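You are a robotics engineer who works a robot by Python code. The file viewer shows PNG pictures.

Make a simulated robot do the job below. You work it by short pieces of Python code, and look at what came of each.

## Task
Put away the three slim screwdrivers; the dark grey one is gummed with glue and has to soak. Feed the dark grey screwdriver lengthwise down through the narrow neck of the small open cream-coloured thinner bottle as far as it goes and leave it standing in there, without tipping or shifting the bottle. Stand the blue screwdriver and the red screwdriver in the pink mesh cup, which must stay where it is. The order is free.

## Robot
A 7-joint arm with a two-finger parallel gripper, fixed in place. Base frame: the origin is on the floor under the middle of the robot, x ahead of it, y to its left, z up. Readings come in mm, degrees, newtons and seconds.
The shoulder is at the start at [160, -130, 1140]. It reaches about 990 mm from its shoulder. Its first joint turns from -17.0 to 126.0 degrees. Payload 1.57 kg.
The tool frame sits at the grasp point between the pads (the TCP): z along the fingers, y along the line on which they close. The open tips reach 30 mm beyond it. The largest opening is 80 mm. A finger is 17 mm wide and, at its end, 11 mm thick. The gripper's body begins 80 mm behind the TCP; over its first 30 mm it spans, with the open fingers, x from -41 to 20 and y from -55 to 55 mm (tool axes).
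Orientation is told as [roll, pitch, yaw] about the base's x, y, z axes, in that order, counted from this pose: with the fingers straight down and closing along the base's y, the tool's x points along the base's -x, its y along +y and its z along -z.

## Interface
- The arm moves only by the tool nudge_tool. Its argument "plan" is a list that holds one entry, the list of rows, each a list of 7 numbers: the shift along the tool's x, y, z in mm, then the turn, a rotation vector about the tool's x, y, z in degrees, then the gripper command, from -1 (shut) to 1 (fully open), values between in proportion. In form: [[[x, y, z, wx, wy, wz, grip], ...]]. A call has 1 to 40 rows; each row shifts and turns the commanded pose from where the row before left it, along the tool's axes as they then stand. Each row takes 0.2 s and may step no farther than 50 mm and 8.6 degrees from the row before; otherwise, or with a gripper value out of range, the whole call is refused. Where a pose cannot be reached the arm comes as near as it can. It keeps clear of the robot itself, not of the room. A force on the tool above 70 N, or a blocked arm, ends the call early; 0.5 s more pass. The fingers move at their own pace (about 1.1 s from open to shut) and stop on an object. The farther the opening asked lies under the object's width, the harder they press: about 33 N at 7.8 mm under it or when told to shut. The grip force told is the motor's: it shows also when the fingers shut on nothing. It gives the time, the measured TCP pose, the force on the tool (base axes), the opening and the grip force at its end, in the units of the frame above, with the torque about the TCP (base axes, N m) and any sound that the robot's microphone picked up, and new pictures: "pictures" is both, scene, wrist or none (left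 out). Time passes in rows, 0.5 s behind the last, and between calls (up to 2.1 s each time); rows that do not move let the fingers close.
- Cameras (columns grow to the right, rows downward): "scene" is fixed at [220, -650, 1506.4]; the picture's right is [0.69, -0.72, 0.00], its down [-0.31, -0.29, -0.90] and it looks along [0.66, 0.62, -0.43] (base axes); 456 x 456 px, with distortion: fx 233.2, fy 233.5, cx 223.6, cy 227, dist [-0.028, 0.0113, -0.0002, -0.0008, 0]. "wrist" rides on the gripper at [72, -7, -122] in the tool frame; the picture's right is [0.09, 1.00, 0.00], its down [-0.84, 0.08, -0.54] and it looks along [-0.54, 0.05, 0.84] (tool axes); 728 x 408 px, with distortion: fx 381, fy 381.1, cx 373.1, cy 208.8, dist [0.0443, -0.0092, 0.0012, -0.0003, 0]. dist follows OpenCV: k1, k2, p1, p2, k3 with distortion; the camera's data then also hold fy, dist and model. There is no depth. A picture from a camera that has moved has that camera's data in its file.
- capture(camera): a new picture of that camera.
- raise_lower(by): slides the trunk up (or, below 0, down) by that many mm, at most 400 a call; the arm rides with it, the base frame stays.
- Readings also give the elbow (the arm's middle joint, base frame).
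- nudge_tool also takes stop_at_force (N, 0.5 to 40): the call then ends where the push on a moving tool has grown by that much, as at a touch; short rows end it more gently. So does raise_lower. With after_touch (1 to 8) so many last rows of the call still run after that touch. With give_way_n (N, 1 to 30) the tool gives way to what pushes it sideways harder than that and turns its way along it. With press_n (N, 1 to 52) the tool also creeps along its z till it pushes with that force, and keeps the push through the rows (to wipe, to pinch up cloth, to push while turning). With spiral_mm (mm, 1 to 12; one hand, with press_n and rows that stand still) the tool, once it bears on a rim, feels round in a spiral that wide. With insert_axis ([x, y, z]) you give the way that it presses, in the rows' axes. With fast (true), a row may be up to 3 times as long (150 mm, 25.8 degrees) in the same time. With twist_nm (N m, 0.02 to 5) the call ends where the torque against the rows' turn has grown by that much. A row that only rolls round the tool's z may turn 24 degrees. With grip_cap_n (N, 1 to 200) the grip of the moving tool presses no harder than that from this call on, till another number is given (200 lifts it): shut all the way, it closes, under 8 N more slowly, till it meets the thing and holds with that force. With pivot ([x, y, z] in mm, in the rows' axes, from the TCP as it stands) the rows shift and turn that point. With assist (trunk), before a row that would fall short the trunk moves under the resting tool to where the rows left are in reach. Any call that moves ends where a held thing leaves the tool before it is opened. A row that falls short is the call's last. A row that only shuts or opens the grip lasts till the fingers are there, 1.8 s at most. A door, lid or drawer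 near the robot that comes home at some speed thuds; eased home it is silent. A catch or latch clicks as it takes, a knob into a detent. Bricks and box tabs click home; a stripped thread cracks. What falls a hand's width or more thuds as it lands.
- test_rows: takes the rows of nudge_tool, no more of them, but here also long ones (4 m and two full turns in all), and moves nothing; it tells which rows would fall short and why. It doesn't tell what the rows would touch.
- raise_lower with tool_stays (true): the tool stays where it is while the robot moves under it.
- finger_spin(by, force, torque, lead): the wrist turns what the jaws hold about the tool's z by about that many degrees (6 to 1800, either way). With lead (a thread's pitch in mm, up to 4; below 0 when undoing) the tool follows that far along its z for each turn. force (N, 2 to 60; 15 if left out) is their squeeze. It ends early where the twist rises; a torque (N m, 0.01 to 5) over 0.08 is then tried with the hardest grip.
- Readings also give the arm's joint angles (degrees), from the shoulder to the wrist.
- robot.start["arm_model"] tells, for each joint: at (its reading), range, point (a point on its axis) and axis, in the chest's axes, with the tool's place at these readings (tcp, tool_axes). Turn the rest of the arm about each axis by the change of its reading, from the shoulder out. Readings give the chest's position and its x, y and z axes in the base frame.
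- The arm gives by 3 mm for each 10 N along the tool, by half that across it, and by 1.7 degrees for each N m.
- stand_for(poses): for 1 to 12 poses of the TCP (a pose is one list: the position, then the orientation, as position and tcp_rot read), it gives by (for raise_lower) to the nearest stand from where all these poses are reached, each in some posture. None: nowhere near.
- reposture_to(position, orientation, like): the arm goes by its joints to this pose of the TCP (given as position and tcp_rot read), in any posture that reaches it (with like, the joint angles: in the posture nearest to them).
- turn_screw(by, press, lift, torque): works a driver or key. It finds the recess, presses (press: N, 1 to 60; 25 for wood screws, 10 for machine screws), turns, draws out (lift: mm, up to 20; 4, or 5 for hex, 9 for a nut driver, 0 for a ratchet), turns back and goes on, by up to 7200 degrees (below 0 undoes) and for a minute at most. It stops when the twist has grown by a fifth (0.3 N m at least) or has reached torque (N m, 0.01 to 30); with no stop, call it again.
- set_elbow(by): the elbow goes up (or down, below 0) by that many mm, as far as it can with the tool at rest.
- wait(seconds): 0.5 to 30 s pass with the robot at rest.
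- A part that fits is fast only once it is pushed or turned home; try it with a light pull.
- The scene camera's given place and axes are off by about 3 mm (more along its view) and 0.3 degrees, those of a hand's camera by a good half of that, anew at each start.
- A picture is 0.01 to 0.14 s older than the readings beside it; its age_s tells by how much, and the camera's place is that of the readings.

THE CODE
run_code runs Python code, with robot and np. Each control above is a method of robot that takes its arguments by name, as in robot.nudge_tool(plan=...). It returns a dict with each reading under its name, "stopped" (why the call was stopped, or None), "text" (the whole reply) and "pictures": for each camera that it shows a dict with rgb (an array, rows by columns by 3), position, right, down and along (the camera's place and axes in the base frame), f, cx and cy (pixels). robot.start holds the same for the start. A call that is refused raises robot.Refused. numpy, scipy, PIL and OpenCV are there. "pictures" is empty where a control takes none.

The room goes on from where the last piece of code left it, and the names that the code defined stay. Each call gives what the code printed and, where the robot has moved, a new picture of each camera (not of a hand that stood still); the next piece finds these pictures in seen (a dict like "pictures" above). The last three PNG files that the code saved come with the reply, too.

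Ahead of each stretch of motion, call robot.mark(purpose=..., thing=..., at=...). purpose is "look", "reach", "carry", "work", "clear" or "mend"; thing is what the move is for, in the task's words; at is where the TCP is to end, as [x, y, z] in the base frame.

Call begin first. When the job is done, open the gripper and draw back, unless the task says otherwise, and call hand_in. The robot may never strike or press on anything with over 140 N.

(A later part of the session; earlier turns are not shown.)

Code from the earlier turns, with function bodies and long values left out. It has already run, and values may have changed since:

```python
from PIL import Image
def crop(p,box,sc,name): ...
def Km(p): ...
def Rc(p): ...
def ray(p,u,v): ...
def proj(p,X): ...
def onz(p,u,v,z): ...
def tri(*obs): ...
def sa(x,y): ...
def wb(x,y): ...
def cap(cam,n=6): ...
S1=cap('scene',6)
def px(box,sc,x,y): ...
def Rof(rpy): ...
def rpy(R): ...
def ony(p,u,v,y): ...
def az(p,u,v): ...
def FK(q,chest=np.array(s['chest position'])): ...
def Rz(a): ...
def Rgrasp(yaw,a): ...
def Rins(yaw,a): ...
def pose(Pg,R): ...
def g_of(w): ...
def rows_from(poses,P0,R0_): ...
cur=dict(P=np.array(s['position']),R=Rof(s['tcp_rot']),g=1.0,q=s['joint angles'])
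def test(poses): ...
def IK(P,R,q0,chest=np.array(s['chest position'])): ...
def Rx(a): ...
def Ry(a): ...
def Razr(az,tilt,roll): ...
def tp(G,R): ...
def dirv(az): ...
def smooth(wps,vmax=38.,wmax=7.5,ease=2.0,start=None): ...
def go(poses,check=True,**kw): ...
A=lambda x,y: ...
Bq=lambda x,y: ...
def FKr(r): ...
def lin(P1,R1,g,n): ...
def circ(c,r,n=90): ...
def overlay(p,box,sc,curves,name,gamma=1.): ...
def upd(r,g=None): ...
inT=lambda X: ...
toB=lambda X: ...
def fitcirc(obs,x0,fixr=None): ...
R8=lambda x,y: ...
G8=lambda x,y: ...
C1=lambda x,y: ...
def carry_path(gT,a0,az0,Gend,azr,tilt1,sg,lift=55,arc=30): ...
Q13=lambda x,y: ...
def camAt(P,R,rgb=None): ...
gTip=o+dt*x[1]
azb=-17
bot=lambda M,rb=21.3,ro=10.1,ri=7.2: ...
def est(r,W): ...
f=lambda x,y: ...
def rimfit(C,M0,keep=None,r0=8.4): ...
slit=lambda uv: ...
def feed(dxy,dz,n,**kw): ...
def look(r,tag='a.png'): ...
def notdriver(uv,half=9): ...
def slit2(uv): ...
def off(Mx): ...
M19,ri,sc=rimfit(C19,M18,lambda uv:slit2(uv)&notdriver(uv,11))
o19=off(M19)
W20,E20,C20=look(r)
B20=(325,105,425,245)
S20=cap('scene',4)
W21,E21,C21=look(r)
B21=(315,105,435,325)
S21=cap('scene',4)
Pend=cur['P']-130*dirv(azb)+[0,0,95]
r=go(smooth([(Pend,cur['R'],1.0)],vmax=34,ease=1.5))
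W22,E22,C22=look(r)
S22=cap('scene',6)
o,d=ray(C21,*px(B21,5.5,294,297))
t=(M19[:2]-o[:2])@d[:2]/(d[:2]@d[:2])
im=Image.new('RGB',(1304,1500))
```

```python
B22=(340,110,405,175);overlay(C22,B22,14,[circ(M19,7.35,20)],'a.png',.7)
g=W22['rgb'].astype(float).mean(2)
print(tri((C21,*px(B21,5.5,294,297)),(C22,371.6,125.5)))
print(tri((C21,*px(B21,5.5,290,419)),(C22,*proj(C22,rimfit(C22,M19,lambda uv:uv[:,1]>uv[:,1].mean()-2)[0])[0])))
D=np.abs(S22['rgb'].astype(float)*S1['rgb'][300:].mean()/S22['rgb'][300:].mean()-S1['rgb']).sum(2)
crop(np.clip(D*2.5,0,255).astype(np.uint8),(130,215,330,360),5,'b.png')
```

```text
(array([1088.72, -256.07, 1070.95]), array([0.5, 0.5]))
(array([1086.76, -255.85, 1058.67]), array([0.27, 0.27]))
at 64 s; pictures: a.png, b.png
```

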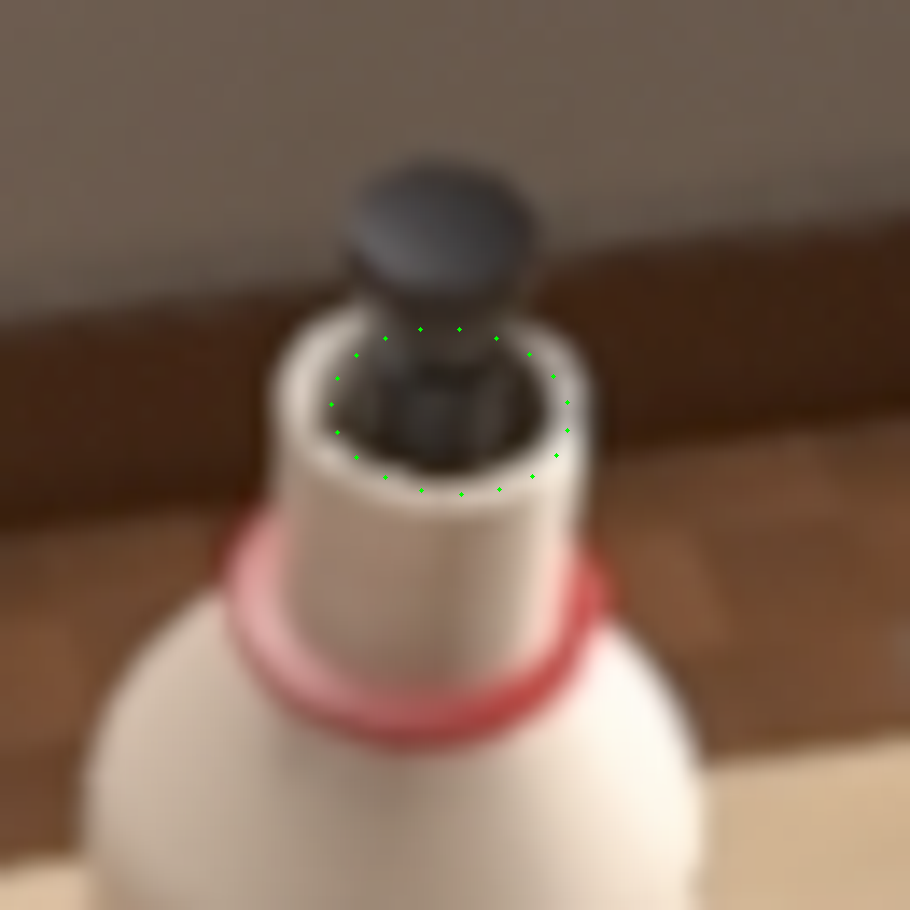

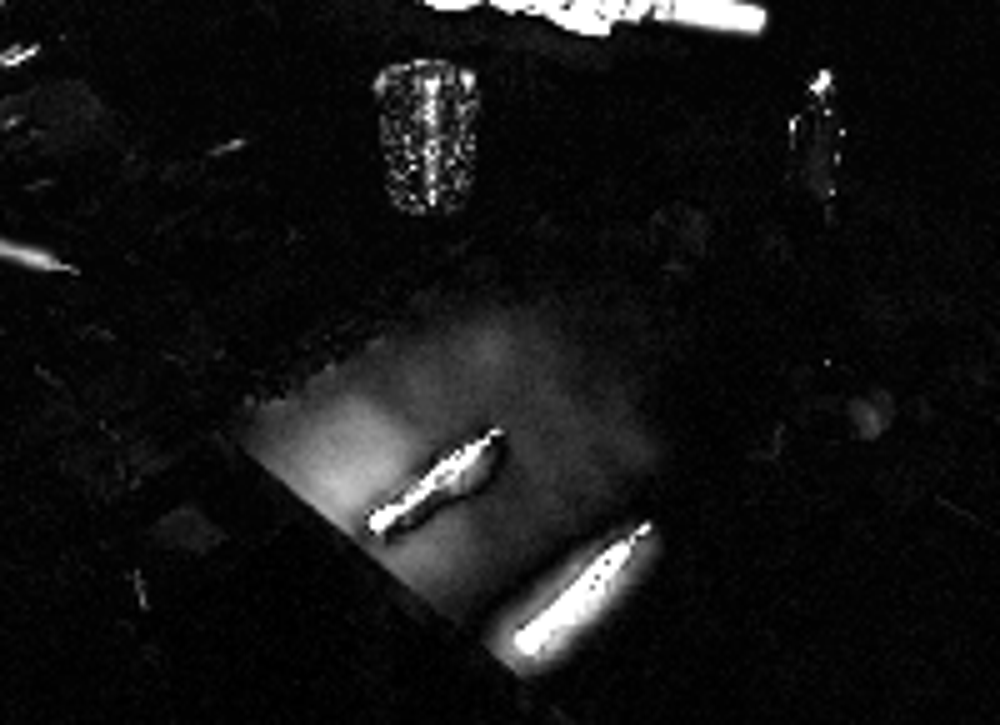

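Request:
hand_in()

```text
Handed in.
```

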